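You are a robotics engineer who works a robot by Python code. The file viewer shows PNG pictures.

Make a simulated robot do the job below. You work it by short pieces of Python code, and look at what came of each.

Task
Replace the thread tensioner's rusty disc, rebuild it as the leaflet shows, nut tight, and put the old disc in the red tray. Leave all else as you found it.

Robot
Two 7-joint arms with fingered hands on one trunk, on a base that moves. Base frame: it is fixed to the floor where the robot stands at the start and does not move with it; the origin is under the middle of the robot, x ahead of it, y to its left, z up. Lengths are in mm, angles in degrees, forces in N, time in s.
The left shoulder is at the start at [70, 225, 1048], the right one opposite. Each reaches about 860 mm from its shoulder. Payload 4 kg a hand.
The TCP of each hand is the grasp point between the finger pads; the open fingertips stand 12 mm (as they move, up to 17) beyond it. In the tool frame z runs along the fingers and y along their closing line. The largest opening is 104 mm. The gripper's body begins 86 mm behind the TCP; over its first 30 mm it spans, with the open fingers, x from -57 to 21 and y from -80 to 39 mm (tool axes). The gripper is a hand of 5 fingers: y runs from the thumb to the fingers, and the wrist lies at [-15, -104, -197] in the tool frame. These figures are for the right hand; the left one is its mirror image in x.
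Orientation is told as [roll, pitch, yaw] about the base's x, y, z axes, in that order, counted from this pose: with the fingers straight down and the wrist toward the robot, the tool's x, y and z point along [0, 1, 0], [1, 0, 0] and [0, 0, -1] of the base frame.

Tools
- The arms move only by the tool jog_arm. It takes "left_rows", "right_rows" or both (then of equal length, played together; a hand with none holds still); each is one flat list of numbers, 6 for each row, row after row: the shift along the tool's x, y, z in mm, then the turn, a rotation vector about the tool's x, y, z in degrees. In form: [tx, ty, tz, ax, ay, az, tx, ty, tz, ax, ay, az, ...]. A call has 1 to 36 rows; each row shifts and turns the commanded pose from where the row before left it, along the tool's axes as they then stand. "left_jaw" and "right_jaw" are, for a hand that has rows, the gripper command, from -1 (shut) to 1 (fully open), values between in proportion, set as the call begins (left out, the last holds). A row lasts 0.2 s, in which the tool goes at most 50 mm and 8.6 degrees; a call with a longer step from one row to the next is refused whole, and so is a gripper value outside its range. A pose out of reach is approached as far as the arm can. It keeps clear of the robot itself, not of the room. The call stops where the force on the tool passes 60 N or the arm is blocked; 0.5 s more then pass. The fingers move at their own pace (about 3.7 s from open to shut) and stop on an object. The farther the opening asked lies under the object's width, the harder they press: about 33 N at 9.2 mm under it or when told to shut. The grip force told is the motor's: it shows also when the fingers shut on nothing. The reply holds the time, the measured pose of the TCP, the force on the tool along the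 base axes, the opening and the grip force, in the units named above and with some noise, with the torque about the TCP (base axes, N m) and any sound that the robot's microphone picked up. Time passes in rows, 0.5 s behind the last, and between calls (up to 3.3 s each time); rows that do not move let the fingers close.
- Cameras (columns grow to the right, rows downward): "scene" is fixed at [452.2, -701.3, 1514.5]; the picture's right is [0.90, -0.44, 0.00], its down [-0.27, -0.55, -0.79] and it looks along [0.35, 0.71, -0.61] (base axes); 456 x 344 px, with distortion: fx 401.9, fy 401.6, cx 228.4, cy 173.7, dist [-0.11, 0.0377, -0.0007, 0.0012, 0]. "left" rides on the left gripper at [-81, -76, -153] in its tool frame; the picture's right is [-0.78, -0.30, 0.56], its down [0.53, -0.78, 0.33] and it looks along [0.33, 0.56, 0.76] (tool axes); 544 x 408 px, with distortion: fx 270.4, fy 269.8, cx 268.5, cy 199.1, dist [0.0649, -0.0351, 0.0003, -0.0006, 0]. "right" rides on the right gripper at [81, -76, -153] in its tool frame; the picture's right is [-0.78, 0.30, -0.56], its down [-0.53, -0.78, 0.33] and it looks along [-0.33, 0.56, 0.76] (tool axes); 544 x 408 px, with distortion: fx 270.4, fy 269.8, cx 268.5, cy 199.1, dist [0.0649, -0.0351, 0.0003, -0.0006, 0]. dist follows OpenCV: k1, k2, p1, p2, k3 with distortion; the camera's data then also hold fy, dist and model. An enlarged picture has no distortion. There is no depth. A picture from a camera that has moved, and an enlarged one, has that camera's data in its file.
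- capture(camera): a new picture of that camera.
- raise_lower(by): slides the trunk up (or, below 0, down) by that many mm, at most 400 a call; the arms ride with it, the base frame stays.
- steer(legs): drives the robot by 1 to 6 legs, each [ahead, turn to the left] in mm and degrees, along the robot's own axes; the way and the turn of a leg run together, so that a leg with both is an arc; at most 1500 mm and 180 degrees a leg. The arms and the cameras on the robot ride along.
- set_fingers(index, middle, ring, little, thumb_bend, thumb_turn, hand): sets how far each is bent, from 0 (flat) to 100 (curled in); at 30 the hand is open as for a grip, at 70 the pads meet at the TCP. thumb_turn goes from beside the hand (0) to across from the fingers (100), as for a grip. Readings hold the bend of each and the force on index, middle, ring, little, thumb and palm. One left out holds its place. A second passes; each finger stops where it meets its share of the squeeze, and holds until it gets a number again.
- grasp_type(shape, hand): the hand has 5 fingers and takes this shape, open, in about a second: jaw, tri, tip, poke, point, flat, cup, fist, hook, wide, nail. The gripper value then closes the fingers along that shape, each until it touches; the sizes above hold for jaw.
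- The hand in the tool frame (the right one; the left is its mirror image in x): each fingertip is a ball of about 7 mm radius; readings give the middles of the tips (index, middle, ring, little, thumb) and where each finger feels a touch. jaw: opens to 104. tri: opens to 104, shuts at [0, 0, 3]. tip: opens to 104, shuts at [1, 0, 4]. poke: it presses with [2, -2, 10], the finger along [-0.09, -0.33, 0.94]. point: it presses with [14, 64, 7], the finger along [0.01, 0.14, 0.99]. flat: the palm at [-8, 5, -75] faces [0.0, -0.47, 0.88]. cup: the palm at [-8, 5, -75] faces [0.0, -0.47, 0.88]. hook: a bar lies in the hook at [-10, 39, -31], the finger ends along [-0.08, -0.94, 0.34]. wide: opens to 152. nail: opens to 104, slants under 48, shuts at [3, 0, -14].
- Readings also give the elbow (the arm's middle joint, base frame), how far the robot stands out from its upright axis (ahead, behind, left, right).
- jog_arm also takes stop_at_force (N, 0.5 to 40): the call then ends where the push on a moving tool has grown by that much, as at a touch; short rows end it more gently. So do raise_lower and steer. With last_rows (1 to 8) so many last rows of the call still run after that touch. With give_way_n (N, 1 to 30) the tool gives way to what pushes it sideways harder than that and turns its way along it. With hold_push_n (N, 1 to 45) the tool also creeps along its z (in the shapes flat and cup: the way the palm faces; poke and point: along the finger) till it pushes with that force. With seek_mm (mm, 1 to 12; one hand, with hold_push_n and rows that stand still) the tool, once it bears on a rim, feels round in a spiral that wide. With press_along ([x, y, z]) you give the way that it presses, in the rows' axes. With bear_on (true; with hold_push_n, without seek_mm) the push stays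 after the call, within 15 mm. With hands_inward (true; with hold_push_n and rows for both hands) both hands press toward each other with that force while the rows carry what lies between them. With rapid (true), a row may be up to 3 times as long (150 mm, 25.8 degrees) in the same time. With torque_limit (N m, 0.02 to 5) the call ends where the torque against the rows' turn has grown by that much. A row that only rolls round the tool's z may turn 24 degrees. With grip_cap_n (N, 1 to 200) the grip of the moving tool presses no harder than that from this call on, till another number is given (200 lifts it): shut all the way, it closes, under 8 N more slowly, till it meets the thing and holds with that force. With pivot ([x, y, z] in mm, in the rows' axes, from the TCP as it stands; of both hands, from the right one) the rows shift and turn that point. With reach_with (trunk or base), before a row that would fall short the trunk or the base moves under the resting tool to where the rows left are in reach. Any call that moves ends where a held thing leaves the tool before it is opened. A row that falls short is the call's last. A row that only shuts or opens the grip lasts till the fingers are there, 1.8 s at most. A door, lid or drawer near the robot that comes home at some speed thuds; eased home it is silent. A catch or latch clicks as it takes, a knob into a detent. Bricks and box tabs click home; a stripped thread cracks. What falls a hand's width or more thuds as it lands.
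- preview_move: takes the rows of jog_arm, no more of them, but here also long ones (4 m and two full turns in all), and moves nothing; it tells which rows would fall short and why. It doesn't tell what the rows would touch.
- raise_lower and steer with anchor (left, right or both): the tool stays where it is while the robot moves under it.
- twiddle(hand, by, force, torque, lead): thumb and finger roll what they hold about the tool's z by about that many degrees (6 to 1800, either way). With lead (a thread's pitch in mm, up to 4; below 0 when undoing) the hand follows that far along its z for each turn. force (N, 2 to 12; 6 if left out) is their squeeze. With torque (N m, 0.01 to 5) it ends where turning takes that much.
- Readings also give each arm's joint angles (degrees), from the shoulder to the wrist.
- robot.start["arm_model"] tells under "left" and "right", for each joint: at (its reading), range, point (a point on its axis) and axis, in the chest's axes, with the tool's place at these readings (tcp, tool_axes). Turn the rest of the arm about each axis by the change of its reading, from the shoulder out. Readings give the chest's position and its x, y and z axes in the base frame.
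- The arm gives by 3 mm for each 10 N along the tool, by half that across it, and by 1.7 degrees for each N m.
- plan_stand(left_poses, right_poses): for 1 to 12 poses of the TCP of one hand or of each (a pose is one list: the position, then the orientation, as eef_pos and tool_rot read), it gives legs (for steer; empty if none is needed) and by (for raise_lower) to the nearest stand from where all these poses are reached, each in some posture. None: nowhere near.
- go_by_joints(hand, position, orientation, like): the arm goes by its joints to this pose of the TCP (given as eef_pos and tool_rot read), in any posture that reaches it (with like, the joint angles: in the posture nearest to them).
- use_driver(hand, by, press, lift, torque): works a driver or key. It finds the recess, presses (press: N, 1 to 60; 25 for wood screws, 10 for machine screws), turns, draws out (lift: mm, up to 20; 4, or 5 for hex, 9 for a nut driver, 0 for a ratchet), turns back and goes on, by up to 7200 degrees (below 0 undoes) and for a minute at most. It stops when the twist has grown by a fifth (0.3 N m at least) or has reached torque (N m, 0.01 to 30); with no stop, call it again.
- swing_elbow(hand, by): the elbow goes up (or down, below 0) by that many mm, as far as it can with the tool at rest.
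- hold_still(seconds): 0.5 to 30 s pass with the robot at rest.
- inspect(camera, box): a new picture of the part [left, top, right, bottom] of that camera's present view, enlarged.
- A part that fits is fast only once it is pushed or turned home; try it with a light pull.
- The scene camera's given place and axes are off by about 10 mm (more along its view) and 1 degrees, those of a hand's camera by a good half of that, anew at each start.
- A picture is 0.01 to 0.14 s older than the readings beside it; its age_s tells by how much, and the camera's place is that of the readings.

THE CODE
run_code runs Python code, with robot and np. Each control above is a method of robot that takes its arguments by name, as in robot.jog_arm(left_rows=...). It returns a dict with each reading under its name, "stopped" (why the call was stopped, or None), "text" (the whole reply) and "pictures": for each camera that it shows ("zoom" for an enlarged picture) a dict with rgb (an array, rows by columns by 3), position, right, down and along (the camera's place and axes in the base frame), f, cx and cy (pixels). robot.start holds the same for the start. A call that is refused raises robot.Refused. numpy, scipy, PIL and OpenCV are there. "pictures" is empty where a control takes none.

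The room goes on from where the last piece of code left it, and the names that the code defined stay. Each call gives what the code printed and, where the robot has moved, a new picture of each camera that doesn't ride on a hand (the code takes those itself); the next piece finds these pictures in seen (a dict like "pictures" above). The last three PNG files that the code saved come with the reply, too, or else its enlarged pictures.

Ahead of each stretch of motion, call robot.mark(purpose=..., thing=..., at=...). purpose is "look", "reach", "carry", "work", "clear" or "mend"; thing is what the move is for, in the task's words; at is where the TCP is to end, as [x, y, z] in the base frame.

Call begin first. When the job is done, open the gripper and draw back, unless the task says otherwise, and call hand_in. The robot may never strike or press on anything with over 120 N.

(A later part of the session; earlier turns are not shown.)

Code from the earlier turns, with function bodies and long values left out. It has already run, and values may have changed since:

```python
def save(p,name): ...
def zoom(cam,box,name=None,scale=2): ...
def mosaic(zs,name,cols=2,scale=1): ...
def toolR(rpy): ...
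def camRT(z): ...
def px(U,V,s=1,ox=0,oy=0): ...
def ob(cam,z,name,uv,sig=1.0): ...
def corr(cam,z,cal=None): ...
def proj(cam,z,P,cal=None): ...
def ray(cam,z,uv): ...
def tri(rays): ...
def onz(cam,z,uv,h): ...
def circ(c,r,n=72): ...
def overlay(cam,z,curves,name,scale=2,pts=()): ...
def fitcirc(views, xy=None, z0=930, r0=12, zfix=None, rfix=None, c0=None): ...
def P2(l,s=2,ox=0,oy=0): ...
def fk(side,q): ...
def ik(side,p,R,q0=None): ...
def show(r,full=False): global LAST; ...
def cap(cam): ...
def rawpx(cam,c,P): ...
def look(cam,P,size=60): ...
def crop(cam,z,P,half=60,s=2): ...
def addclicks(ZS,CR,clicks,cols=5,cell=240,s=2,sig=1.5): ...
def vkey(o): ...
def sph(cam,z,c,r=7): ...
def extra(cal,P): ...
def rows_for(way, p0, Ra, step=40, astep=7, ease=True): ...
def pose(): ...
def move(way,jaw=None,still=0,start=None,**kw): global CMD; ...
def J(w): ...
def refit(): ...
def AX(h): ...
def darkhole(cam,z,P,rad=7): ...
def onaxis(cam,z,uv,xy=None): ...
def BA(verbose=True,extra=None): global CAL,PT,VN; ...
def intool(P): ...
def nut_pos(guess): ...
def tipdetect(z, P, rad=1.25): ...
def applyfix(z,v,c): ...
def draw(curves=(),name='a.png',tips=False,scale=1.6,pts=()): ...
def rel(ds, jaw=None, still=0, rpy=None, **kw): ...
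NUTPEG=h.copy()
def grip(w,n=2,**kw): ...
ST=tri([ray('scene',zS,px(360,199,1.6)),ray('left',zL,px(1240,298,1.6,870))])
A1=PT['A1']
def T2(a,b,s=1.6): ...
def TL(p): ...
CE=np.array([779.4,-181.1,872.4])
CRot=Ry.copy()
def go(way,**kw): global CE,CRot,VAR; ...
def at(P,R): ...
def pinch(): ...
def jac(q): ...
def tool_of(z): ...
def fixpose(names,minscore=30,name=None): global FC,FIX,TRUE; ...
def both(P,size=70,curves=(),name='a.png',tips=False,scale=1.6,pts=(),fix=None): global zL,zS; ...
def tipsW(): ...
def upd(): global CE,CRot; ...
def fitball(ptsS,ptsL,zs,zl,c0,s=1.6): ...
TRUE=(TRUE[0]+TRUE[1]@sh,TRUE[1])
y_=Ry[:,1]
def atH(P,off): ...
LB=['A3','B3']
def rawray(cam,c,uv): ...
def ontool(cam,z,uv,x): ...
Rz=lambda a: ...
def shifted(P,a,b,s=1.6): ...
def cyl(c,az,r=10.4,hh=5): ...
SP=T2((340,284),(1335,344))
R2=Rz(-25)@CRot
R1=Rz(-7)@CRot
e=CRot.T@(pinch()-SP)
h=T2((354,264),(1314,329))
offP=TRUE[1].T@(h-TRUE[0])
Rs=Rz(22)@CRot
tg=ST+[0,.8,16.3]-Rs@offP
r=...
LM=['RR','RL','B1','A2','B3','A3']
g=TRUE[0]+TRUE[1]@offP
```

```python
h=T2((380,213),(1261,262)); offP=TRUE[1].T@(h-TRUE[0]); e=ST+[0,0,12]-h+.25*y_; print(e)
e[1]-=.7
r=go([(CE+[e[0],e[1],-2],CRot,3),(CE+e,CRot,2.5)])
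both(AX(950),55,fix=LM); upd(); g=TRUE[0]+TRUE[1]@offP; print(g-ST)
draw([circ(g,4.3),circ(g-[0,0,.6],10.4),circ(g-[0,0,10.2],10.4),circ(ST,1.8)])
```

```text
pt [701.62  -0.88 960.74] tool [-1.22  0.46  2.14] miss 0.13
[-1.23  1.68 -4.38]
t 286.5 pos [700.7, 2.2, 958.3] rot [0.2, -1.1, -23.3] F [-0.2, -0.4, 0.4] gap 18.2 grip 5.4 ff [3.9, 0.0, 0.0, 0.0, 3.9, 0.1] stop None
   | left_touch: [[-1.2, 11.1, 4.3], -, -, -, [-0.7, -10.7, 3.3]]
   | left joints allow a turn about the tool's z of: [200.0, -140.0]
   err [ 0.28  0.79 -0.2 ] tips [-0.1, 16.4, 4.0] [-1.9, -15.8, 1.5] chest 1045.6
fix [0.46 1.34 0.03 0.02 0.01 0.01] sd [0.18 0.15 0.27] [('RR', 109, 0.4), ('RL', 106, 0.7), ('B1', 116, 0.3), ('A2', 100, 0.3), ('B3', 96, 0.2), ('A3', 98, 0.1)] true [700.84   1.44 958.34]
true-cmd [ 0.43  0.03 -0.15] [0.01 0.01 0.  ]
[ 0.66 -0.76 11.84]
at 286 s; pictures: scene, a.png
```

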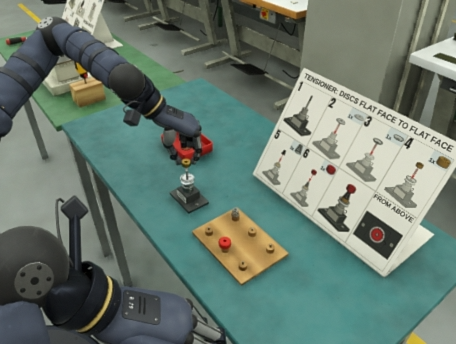

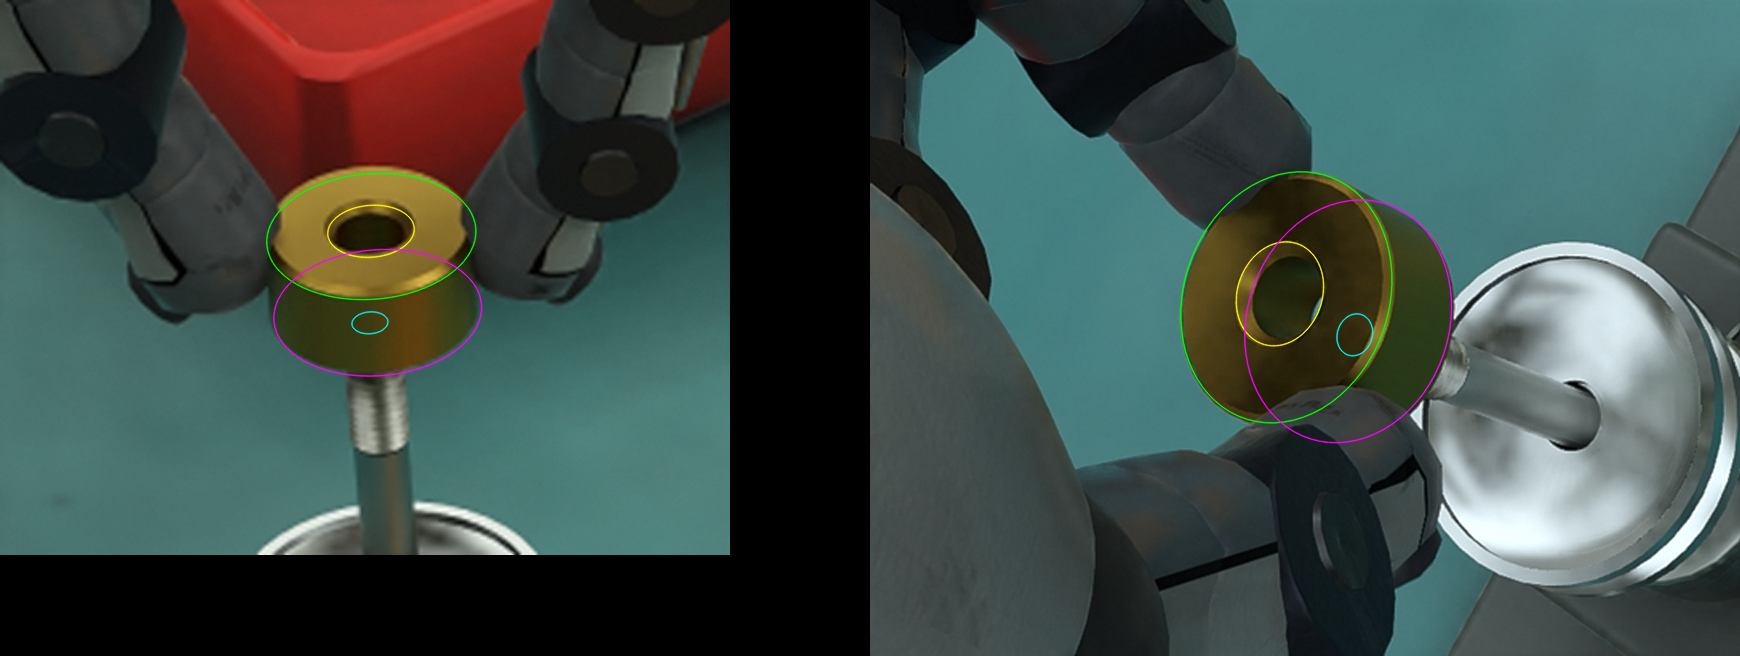

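```python
h=T2((368,227),(1280,295)); e=ST-h; print(e); offP=TRUE[1].T@(h-TRUE[0])
r=go([(CE+[e[0]*.8,e[1]*.8,-1.2],CRot,1.6),(CE+[e[0]*.8,e[1]*.8,-17],CRot,2)],stop_at_force=2.2)
both(AX(938),50,fix=LM); upd(); g=TRUE[0]+TRUE[1]@offP; print(g-ST)
draw([circ(ST,1.8)],name='b.png')
if r['stopped'] is None and r['left_finger forces'][0]>2.5 and np.linalg.norm((g-ST)[:2])<.9:
    e=AX(917.3)-g; o=np.array([e[0]*.6,e[1]*.6,0])
    r=go([(CE+o+[0,0,e[2]+4],CRot,4),(CE+o+[0,0,e[2]],CRot,2)],stop_at_force=2.2)
    both(AX(916),55,fix=LM); upd(); g=TRUE[0]+TRUE[1]@offP; print(g-AX(915.4))
    draw([circ(AX(908.2),16.5),circ(AX(914.8),10.3)])
```

```text
pt [700.48   0.11 956.66] tool [-1.37  0.16  1.68] miss 0.29
[ -0.32   0.78 -12.29]
t 288.6 pos [700.4, 2.6, 940.7] rot [0.2, -1.0, -23.3] F [0.0, 0.5, -0.9] gap 18.2 grip 5.2 ff [3.9, 0.1, 0.0, 0.0, 3.9, 0.0] stop None
   | left_touch: [[-1.4, 10.8, 3.6], -, -, -, [-1.0, -9.7, 3.2]]
   | left joints allow a turn about the tool's z of: [200.0, -140.0]
   err [-0.19  0.54 -0.64] tips [-0.1, 16.4, 4.0] [-1.9, -15.8, 1.5] chest 1045.6
fix [ 0.22  2.16  0.86  0.01 -0.    0.04] sd [0.19 0.14 0.27] [('RR', 106, 0.2), ('RL', 105, 1.6), ('B1', 115, 0.2), ('A2', 103, 0.1), ('B3', 91, 0.5), ('A3', 86, 0.3)] true [700.79   2.82 940.7 ]
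true-cmd [ 0.2   0.76 -0.64] [-0.11  0.09 -0.08]
[ 0.26  0.6  -5.35]
t 290.9 pos [700.6, 3.2, 918.6] rot [0.2, -1.0, -23.3] F [0.3, -0.1, -0.2] gap 18.3 grip 4.8 ff [4.2, 0.0, 0.1, 0.1, 4.6, 0.0] stop stopped in row 7 (left hand): the force on the tool changed by as much as was asked; the commanded pose now lies on the row's line, as far along as the tool got
   | left_touch: [[-0.5, 10.7, 4.4], -, -, -, [-0.9, -11.4, 4.0]]
   | left joints allow a turn about the tool's z of: [200.0, -140.0]
   | stopped in row 7 (left hand): the force on the tool changed by as much as was asked; the commanded pose now lies on the row's line, as far along as the tool got
   err [-0.03  0.74 -0.39] tips [-1.0, 15.4, 3.9] [0.6, -16.6, 2.9] chest 1045.6
fix [-0.34  0.64 -0.4   0.05  0.05 -0.02] sd [0.18 0.13 0.26] [('RR', 106, 0.6), ('RL', 91, 1.0), ('B1', 121, 0.6), ('A2', 87, 0.6), ('B3', 90, 0.2), ('A3', 78, 0.4)] true [700.54   2.62 919.65]
true-cmd [-0.09  0.16  1.05] [ 0.07 -0.1   0.06]
[0.01 0.41 2.57]
at 291 s; pictures: scene, b.png, a.png
```

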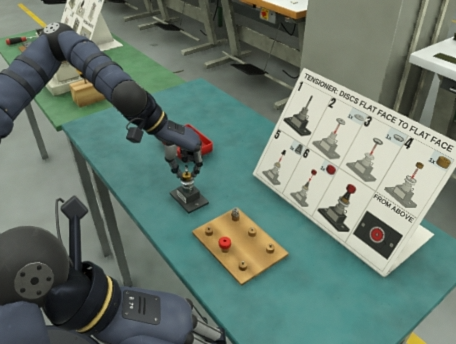

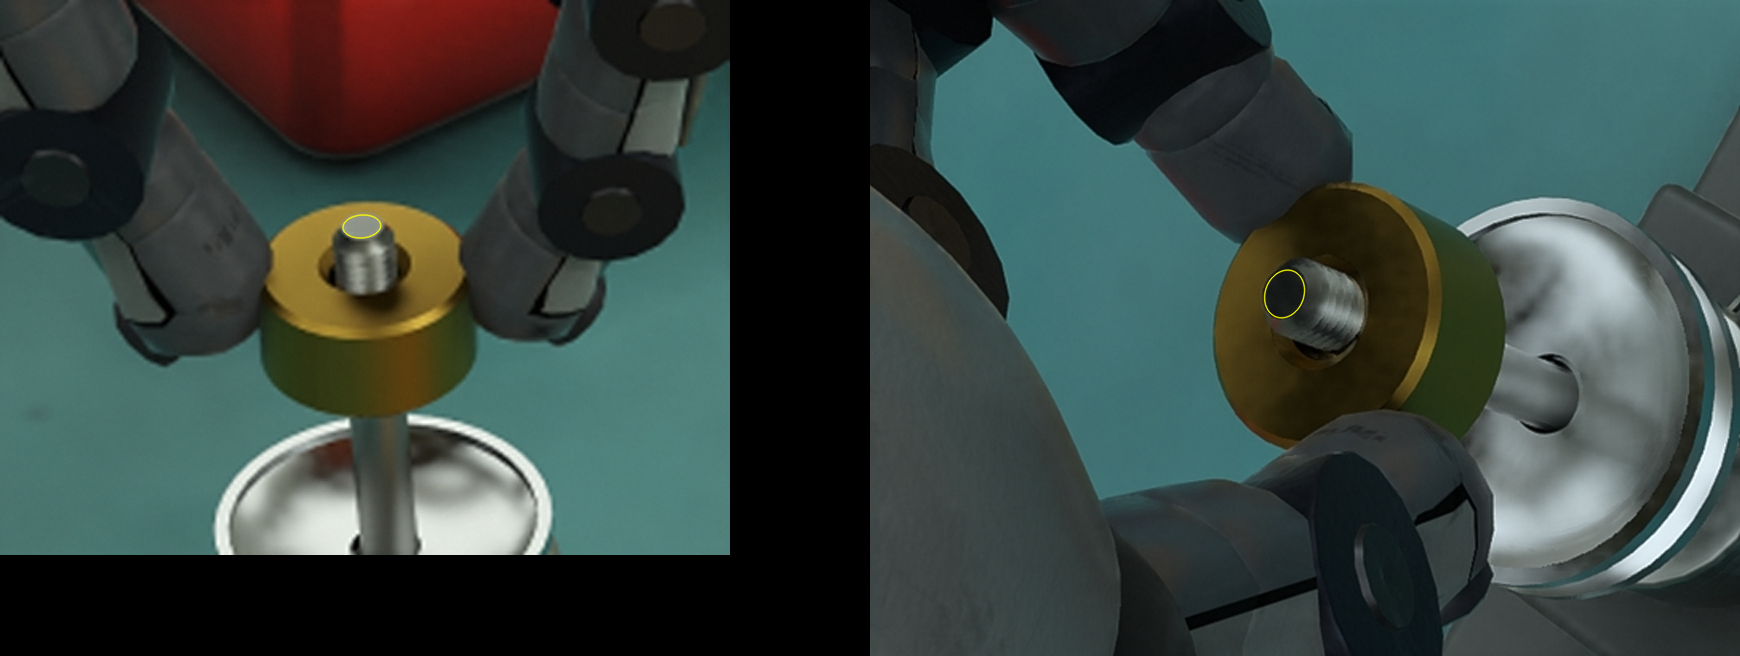

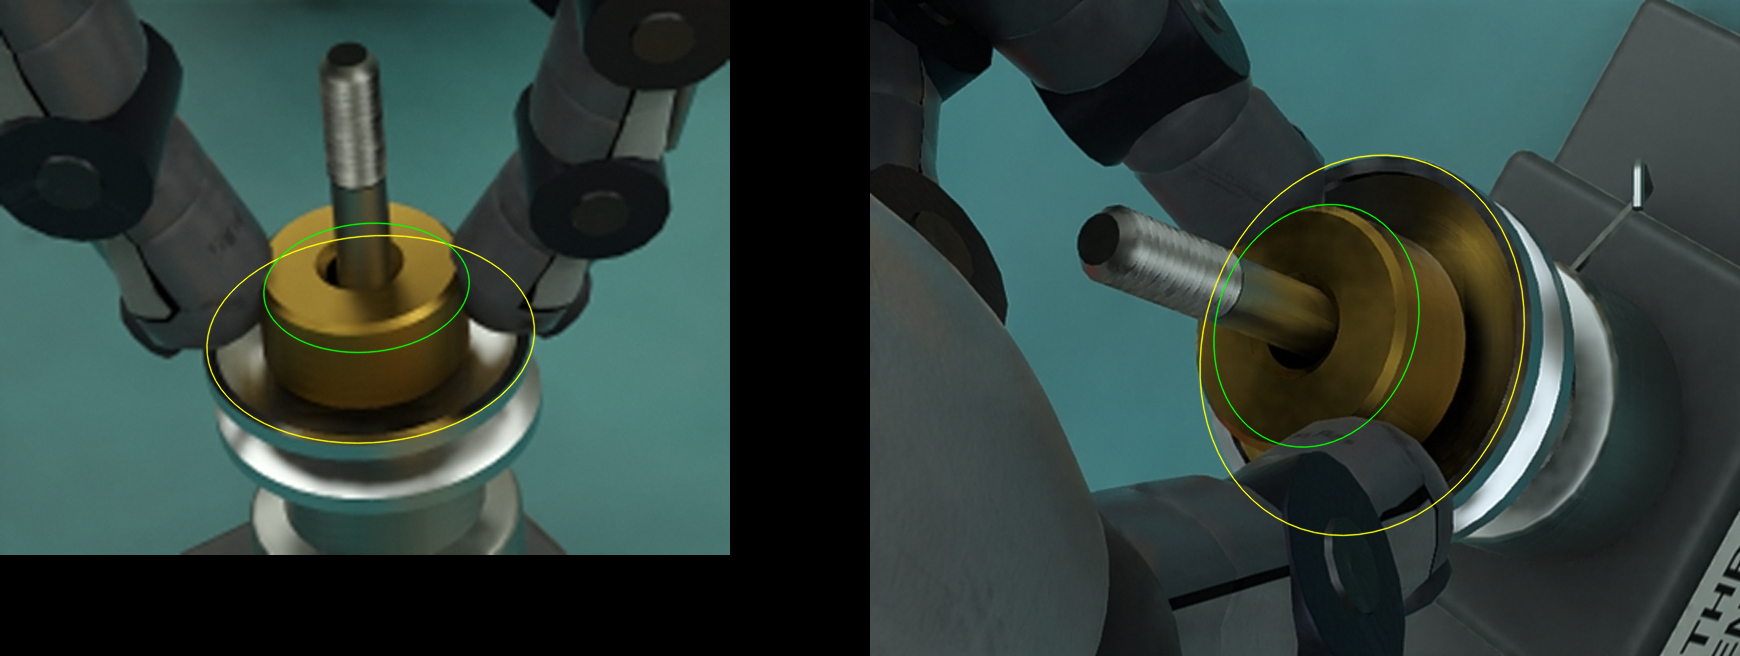

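```python
robot.mark(purpose='clear',thing='spacer',at=[float(CE[0]),float(CE[1]),960])
r=go([(CE+[0,0,1],CRot,1)],jaw=J(31),still=1)
PIN=np.array([-.3,-.8,3.5])
SPR=A1-.6*y_; SPR[2]=869.3
tg=at(SPR,CRot)
robot.mark(purpose='reach',thing='spring',at=tg.tolist())
r=go([(CE+[0,0,12],CRot,7),(CE+[0,0,38],CRot,14),([712,-18,963],CRot,26),([745,-78,945],CRot,26),(tg+[-3,5,40],CRot,22),(tg+[0,0,24],CRot,17),(tg,CRot,7)],still=1)
LA=['A2','A3','B3','B1']
both(SPR,55,fix=LA); upd(); print(CRot.T@(pinch()-SPR))
draw([circ(SPR+[0,0,-9],9),circ(SPR+[0,0,9.3],5.7)],pts=[pinch()])
zz=look('scene',AX(916),55); overlay('scene',zz,[circ(AX(908.2),16.5),circ(AX(914.8),10.3)],'b.png',1.6);
```

```text
t 292.3 pos [701.0, 2.0, 920.9] rot [0.2, -1.1, -23.3] F [-0.1, 0.5, 0.3] gap 30.5 grip 0.0 ff [0.0, 0.0, 0.0, 0.0, 0.1, 0.1] stop None
   | left joints allow a turn about the tool's z of: [200.0, -140.0]
   err [ 0.46 -0.62  0.25] tips [-0.1, 21.9, 3.5] [0.1, -22.8, 2.9] chest 1045.6
t 296.0 pos [768.6, -119.2, 871.6] rot [0.2, -1.0, -23.3] F [1.2, 0.1, 0.7] gap 30.5 grip 0.0 ff [0.0, 0.0, 0.0, 0.1, 0.0, 0.0] stop None
   | left joints allow a turn about the tool's z of: [120.0, -120.0]
   err [ 0.28 -0.64 -1.22] tips [-0.1, 21.9, 3.5] [0.1, -22.8, 2.9] chest 1045.4
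fix [ 0.06  1.23  0.4   0.    0.01 -0.03] sd [0.1  0.07 0.19] [('A2', 105, 0.1), ('A3', 112, 0.3), ('B3', 101, 0.1), ('B1', 73, 0.3)] true [ 768.33 -118.87  872.73]
true-cmd [ 0.01 -0.31 -0.08] [-0.05  0.08 -0.  ]
[-0.29  0.13  0.08]
at 296 s; pictures: scene, a.png, b.png
```

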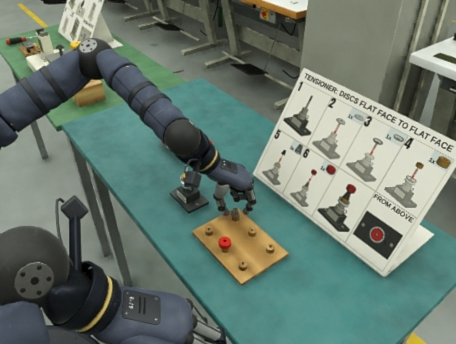

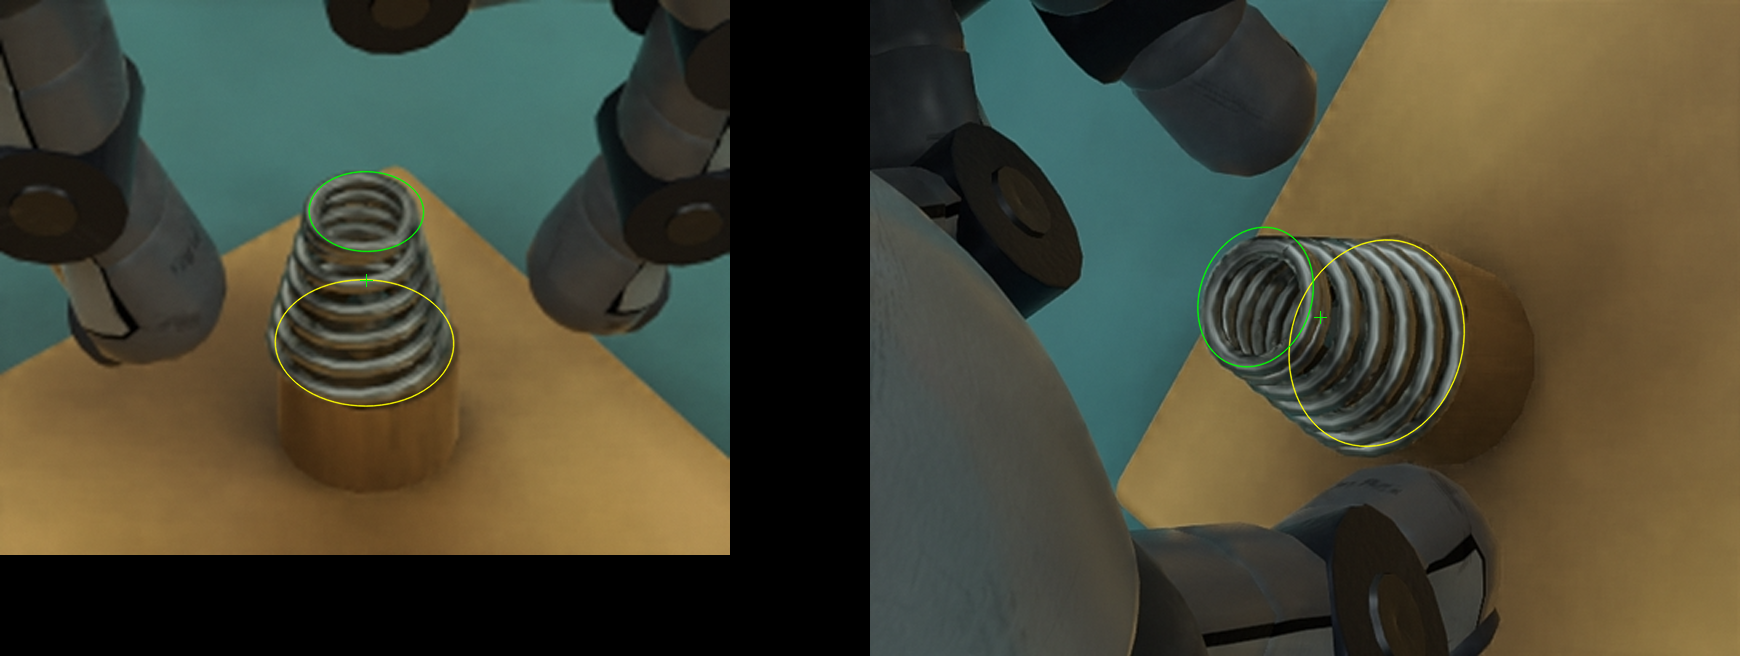

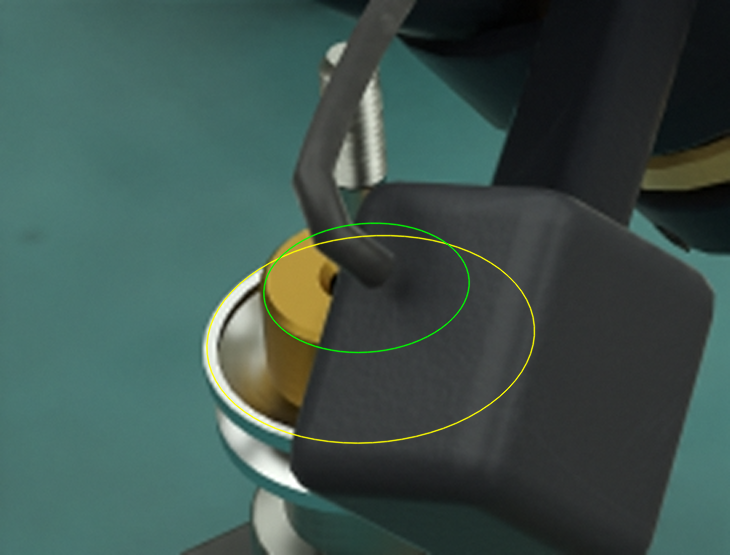

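```python
r=grip(0,1,grip_cap_n=5)
both(SPR,55,fix=LA); upd()
draw([circ(SPR+[0,0,-9],9),circ(SPR+[0,0,9.3],5.7)],pts=[pinch()],name='b.png')
ff=r['left_finger forces']
assert 9<r['left_finger_gap']<16 and abs(ff[0]-ff[4])<1.5
robot.mark(purpose='carry',thing='spring',at=at(AX(924.3),CRot).tolist())
r=go([(CE+[0,0,4],CRot,4)])
both(SPR,55,fix=LA); upd()
draw([circ(pinch()+[0,0,-9],9),circ(pinch()+[0,0,9.3],5.7)],pts=[pinch()])
```

```text
t 297.5 pos [768.4, -119.2, 872.0] rot [0.2, -1.0, -23.3] F [-0.3, 0.3, 1.1] gap 12.9 grip 5.2 ff [4.6, 0.1, 0.0, 0.0, 4.8, 0.0] stop None
   | left_mean force: [0.03, 0.32, 0.18]
   | left_touch: [[-1.5, 6.9, 5.3], -, -, -, [0.6, -10.7, 4.2]]
   | left joints allow a turn about the tool's z of: [120.0, -120.0]
   tips [-1.3, 12.3, 3.9] [0.2, -15.6, 2.8] [7.7, -3.9, -51.8]
fix [ 0.22  1.22  0.3   0.    0.01 -0.02] sd [0.1  0.07 0.19] [('A2', 89, 0.2), ('A3', 113, 0.3), ('B3', 104, 0.1), ('B1', 70, 0.2)] true [ 768.26 -118.89  873.09]
true-cmd [-0.06 -0.01  0.36] [ 0.   -0.03  0.01]
t 298.2 pos [768.0, -119.2, 874.6] rot [0.2, -1.0, -23.3] F [0.3, 0.3, -0.5] gap 12.9 grip 5.0 ff [4.5, 0.0, 0.0, 0.1, 4.5, 0.0] stop None
   | left_touch: [[-0.6, 6.8, 4.9], -, -, -, [-0.2, -10.1, 4.0]]
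   | left joints allow a turn about the tool's z of: [120.0, -120.0]
   err [-0.26 -0.31 -2.49] tips [-1.3, 12.3, 3.9] [1.1, -14.5, 3.8] chest 1045.4
fix [-0.54  1.41  0.34 -0.01  0.01  0.02] sd [0.1  0.07 0.19] [('A2', 95, 0.3), ('A3', 105, 0.0), ('B3', 101, 0.3), ('B1', 72, 0.3)] true [ 768.29 -118.98  876.12]
true-cmd [ 0.03 -0.09 -0.97] [ 0.03  0.02 -0.01]
at 298 s; pictures: scene, b.png, a.png
```

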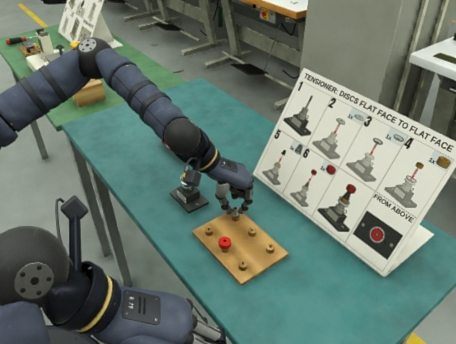

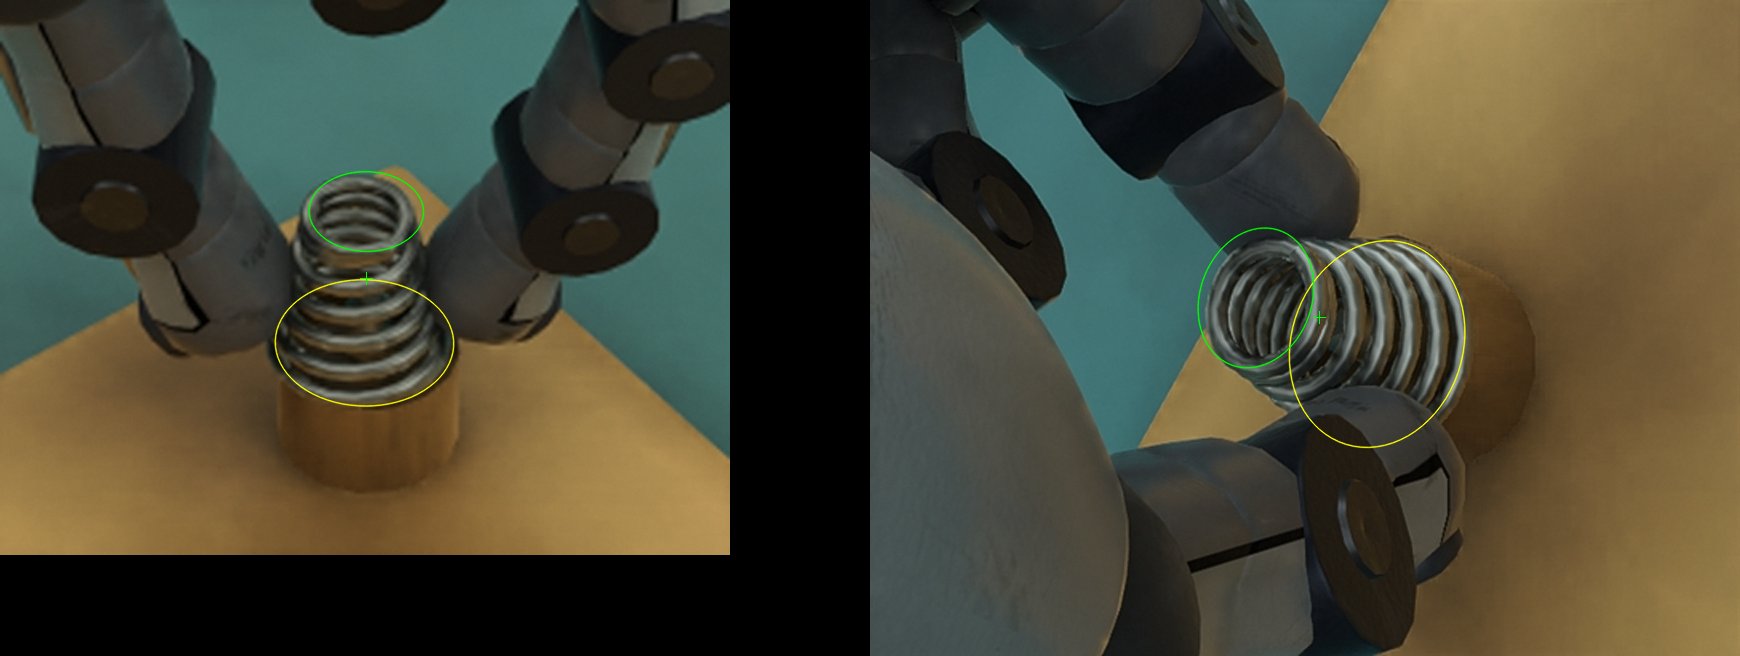

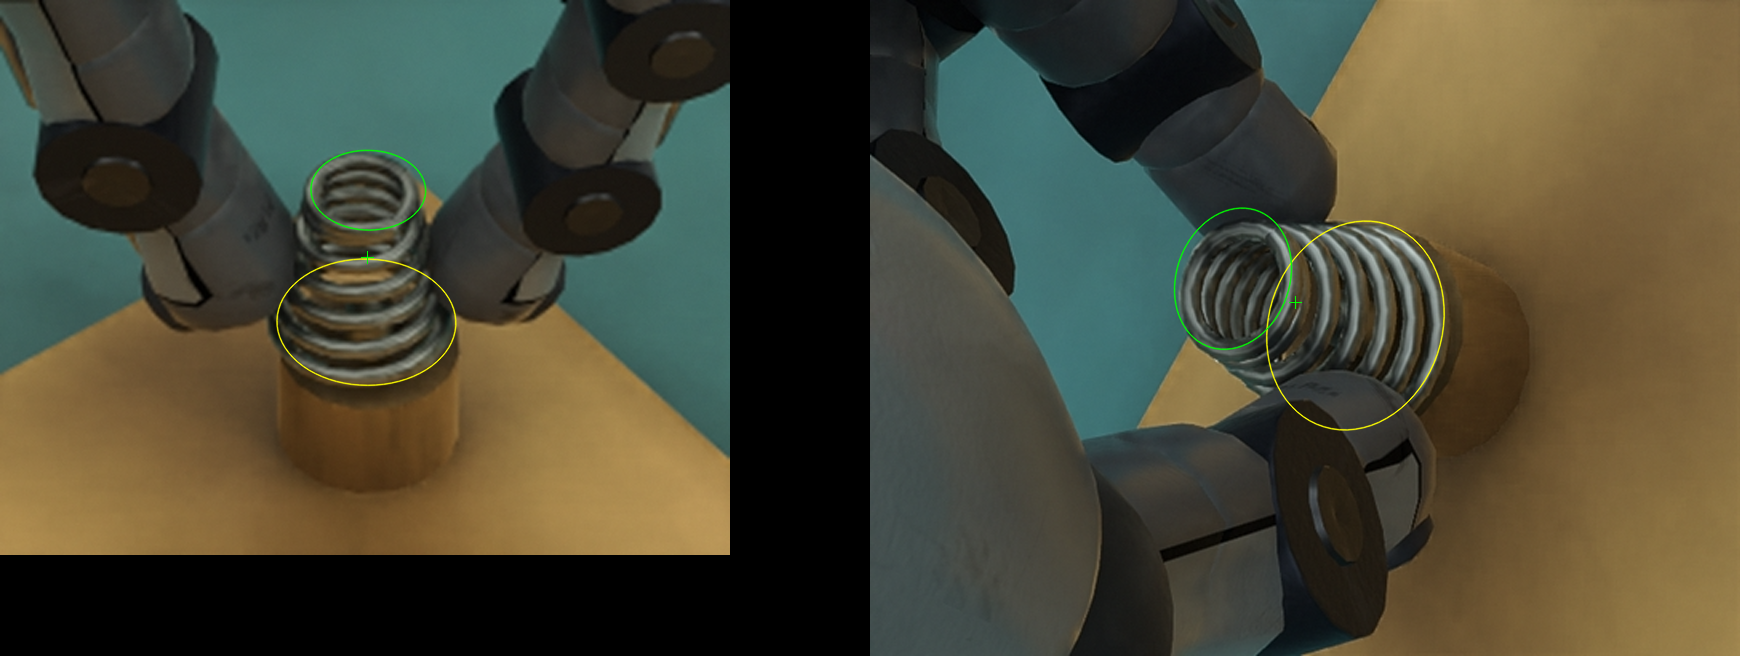

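```python
PIN=np.array([-.4,-1.3,3.5])
tg=at(ST+[0,1.0,11],CRot)
r=go([(CE+[0,0,8],CRot,8),(CE+[-2,3,28],CRot,11),([740,-70,950],CRot,25),(tg+[12,-21,13],CRot,22),(tg+[0,0,11],CRot,13),(tg,CRot,5.6)])
both(AX(950),55,fix=LM); upd(); print(pinch()-ST)
draw([circ(pinch()+[0,0,-9],9),circ(pinch()+[0,0,9.2],5.7),circ(ST,1.8)],pts=[pinch()])
```

```text
t 301.3 pos [701.8, 3.3, 958.6] rot [0.2, -1.1, -23.3] F [-0.6, -0.6, -0.6] gap 13.0 grip 4.5 ff [4.4, 0.0, 0.0, 0.0, 4.5, 0.1] stop None
   | left_touch: [[-0.5, 6.0, 4.1], -, -, -, [-0.2, -10.2, 3.7]]
   | left joints allow a turn about the tool's z of: [200.0, -140.0]
   err [ 0.35  1.54 -0.29] tips [-1.3, 12.3, 3.9] [-0.4, -14.7, 3.0] chest 1045.9
fix [-0.49  0.11 -0.21  0.01  0.05 -0.03] sd [0.19 0.15 0.27] [('RR', 114, 0.6), ('RL', 96, 0.9), ('B1', 118, 0.5), ('A2', 104, 0.5), ('B3', 84, 0.6), ('A3', 85, 0.7)] true [701.1    2.75 958.24]
true-cmd [-0.35  0.99 -0.65] [ 0.01 -0.1  -0.01]
[-0.34  1.99 10.35]
at 301 s; pictures: scene, a.png
```

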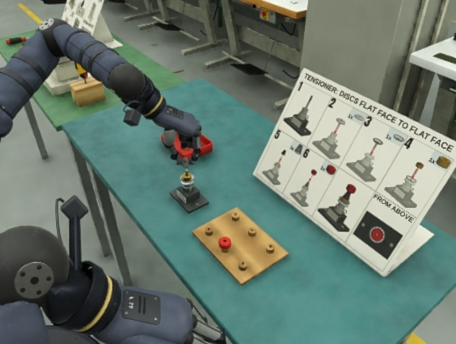

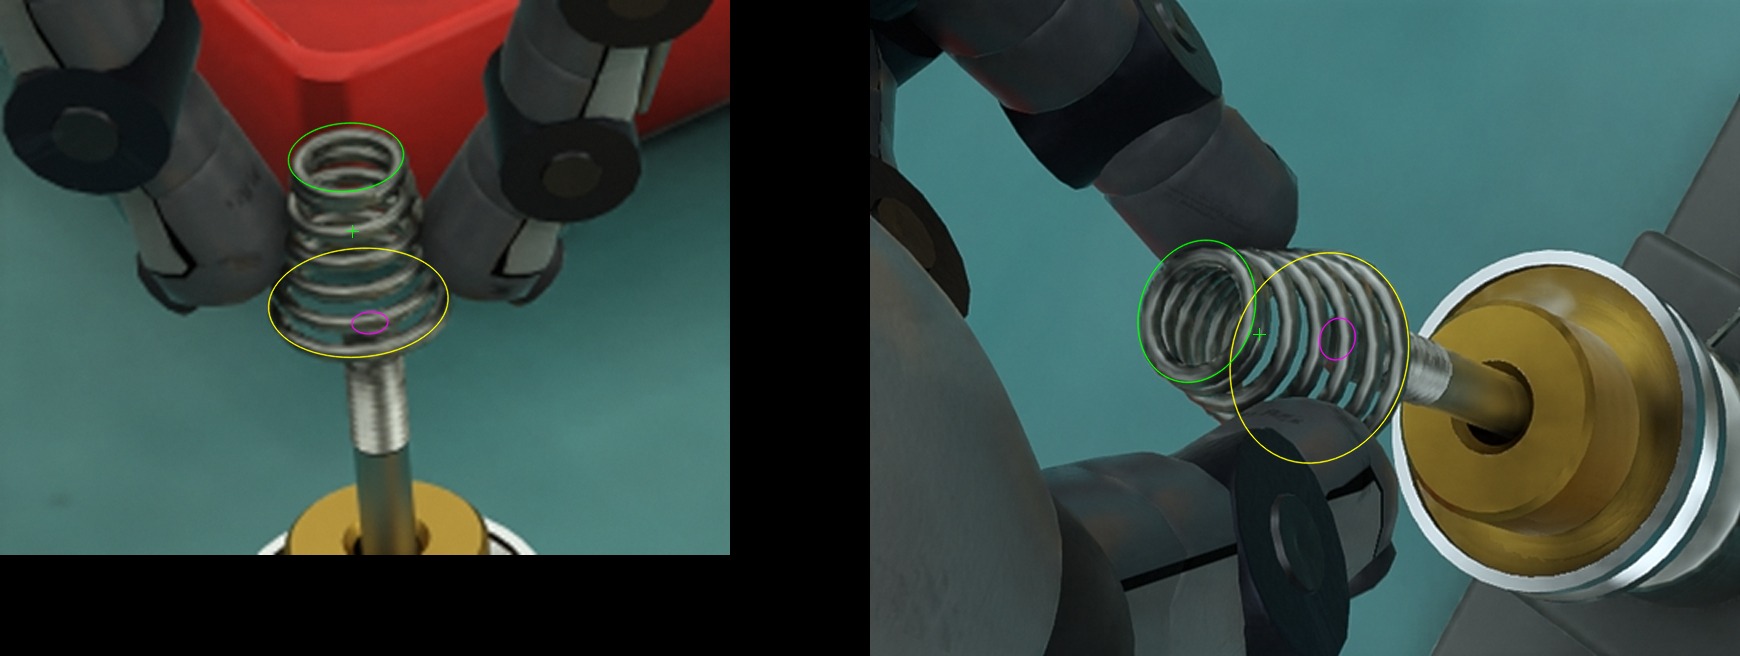

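```python
e=ST-pinch()
r=go([(CE+[e[0],e[1]*.9,-1.5],CRot,2.6),(CE+[e[0],e[1]*.9,-13],CRot,3)],stop_at_force=2.2)
both(AX(940),55,fix=LM); upd(); e=AX(924.0)-pinch(); print(e)
draw([circ(pinch()+[0,0,-9],9),circ(pinch()+[0,0,9.2],5.7),circ(ST,1.8)],name='b.png')
if r['stopped'] is None and np.linalg.norm(e[:2])<1.3:
    o=np.array([e[0]*.8,e[1]*.8,0])
    r=go([(CE+o+[0,0,-2],CRot,2.5),(CE+o+[0,0,e[2]+4],CRot,3),(CE+o+[0,0,e[2]],CRot,2)],stop_at_force=2.2)
    both(AX(922),60,fix=LM); upd(); print(pinch()-AX(924))
    draw([circ(AX(908.2),16.5),circ(AX(914.8),10.3),circ(AX(933.7),5.7)])
```

```text
t 302.6 pos [701.7, 0.5, 945.9] rot [0.2, -1.1, -23.3] F [0.0, -0.5, -0.4] gap 13.0 grip 4.6 ff [4.4, 0.0, 0.1, 0.1, 4.4, 0.0] stop None
   | left_touch: [[-0.4, 6.8, 4.6], -, -, -, [0.1, -10.6, 4.6]]
   | left joints allow a turn about the tool's z of: [200.0, -140.0]
   err [ 0.26 -0.46  0.66] tips [-1.3, 12.3, 3.9] [-0.4, -14.7, 3.0] chest 1045.9
fix [ 0.4   0.87  1.3  -0.   -0.01 -0.02] sd [0.18 0.14 0.28] [('RR', 104, 0.3), ('RL', 101, 1.3), ('B1', 121, 0.3), ('A2', 103, 0.3), ('B3', 101, 0.4), ('A3', 86, 0.4)] true [701.99  -0.11 946.34]
true-cmd [ 0.55 -1.07  1.1 ] [-0.02  0.05  0.01]
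[ -0.54   0.87 -18.81]
t 305.0 pos [701.4, 1.4, 928.3] rot [0.2, -1.1, -23.3] F [0.3, 0.4, 1.2] gap 13.4 grip 5.2 ff [4.7, 0.0, 0.0, 0.0, 4.7, 0.1] stop stopped in row 8 (left hand): the force on the tool changed by as much as was asked; the commanded pose now lies on the row's line, as far along as the tool got
   | left_touch: [[-0.2, 6.9, 5.1], -, -, -, [0.1, -9.8, 3.9]]
   | left joints allow a turn about the tool's z of: [200.0, -140.0]
   | stopped in row 8 (left hand): the force on the tool changed by as much as was asked; the commanded pose now lies on the row's line, as far along as the tool got
   err [-0.16  0.81  0.78] tips [-1.3, 12.3, 3.9] [-0.4, -14.7, 3.0] chest 1045.9
fix [ 0.39  1.15  0.22 -0.01  0.01  0.01] sd [0.18 0.13 0.25] [('RR', 110, 0.8), ('RL', 97, 0.8), ('B1', 127, 0.5), ('A2', 93, 0.4), ('B3', 90, 0.2), ('A3', 69, 0.1)] true [701.34   1.   929.33]
true-cmd [-0.22  0.41  1.03] [ 0.07 -0.04  0.04]
[-0.11  0.24  1.8 ]
at 305 s; pictures: scene, b.png, a.png
```

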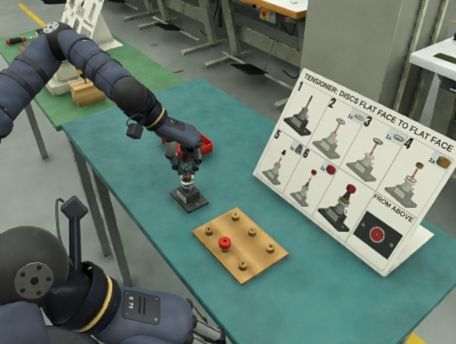

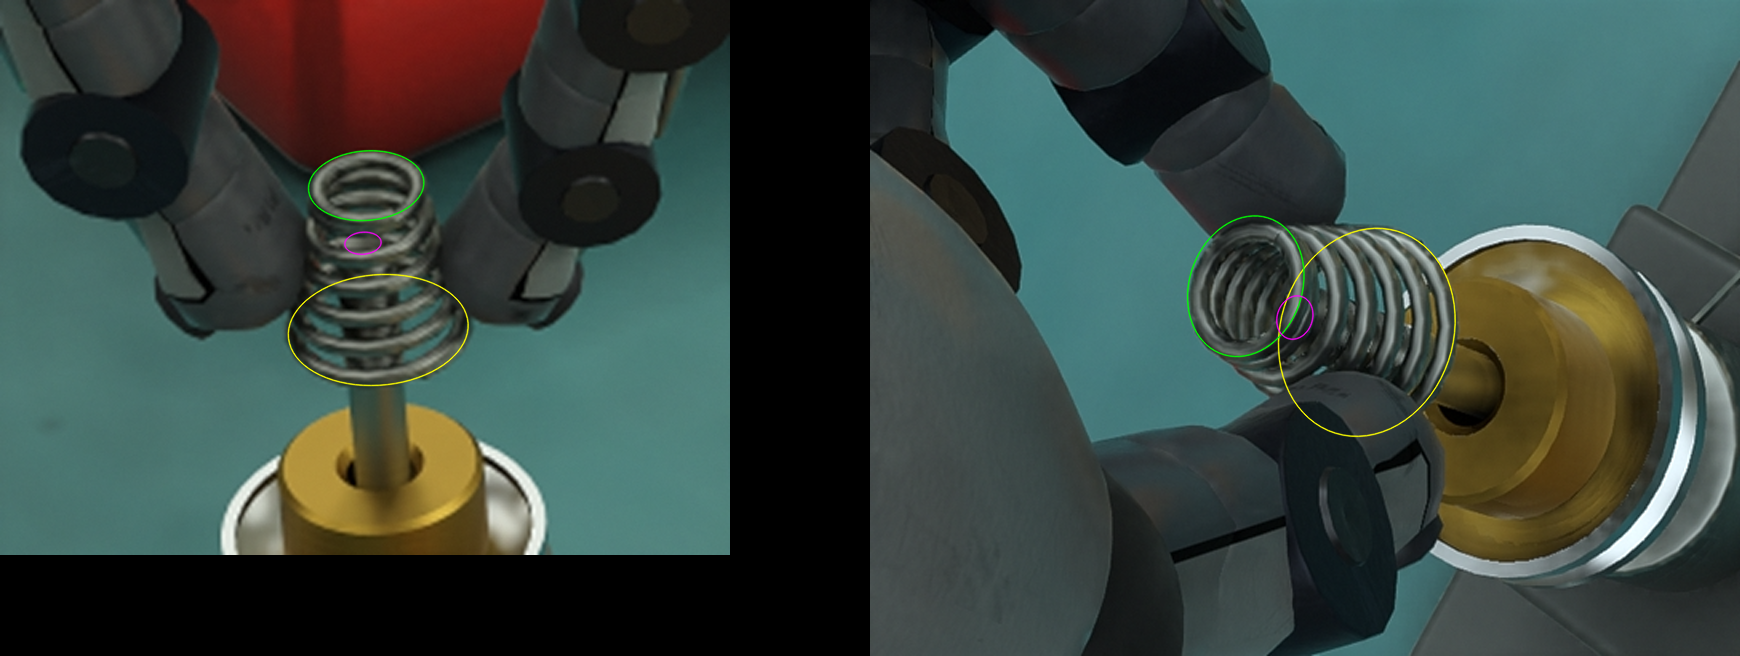

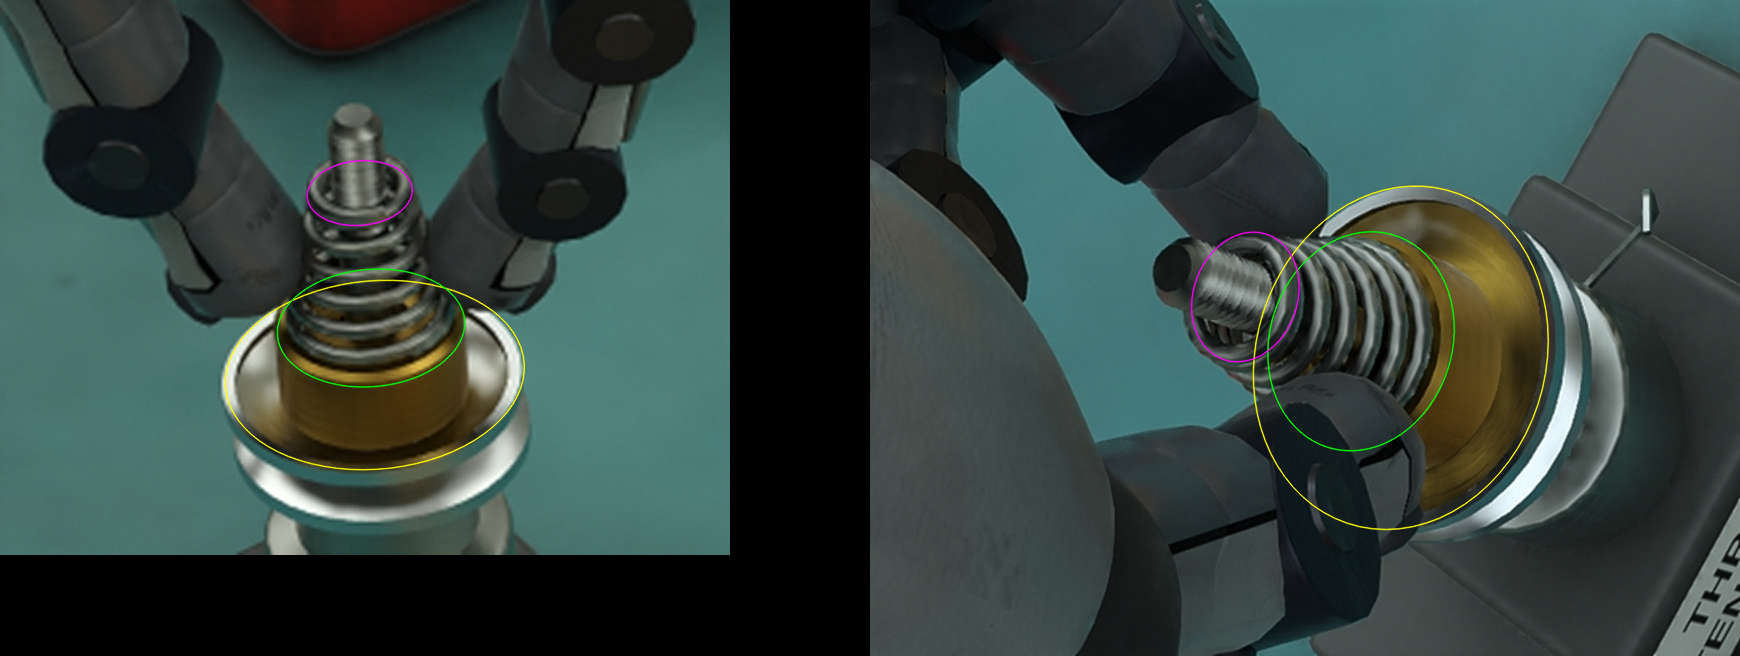

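```python
robot.mark(purpose='clear',thing='spring',at=[float(CE[0]),float(CE[1]),960])
r=grip(37,1)
PIN=np.array([-.2,-.3,3.5]); RU=toolR([0,0,-20])
NP=NUTPEG.copy(); tg=at(NP+[0,0,-6],RU)
robot.mark(purpose='reach',thing='nut',at=tg.tolist())
r=go([(CE+[0,0,29],CRot,11),([701,-25,964],CRot,27),([703,-125,948],RU,34),(tg+[0,6,36],RU,26),(tg+[0,0,20],RU,18),(tg,RU,7)],still=1)
both(NP+[0,0,-5],55,fix=LB); upd(); print(CRot.T@(pinch()-NP))
draw([circ(NP,3.25),circ(NP+[0,0,-1.3],13),circ(NP+[0,0,-12.3],13)],pts=[pinch()])
```

```text
t 306.7 pos [701.5, 1.3, 927.8] rot [0.2, -1.0, -23.3] F [-1.3, -0.6, 0.0] gap 36.3 grip 0.0 ff [0.0, 0.0, 0.0, 0.0, 0.1, 0.1] stop None
   | left_mean force: [-0.07, 0.21, 0.52]
   | left joints allow a turn about the tool's z of: [200.0, -140.0]
   tips [0.0, 24.8, 4.4] [0.1, -25.7, 2.7] [8.8, -3.9, -48.7]
t 309.9 pos [705.3, -190.9, 871.2] rot [-0.3, 0.2, -20.0] F [-1.0, -0.7, 0.3] gap 36.3 grip 0.0 ff [0.1, 0.0, 0.0, 0.0, 0.0, 0.1] stop None
   | left joints allow a turn about the tool's z of: [140.0, -110.0]
   err [ 0.29  0.13 -2.66] tips [0.0, 24.8, 4.4] [0.1, -25.7, 2.7] chest 1045.6
fix [-0.29  1.22 -0.67  0.01  0.01 -0.01] sd [0.35 0.1  0.42] [('A3', 35, 0.3), ('B3', 98, 0.1)] true [ 705.86 -191.45  872.72]
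true-cmd [ 0.85 -0.43 -1.14] [-0.38  0.23  0.  ]
[-0.08  0.95  7.14]
at 310 s; pictures: scene, a.png
```

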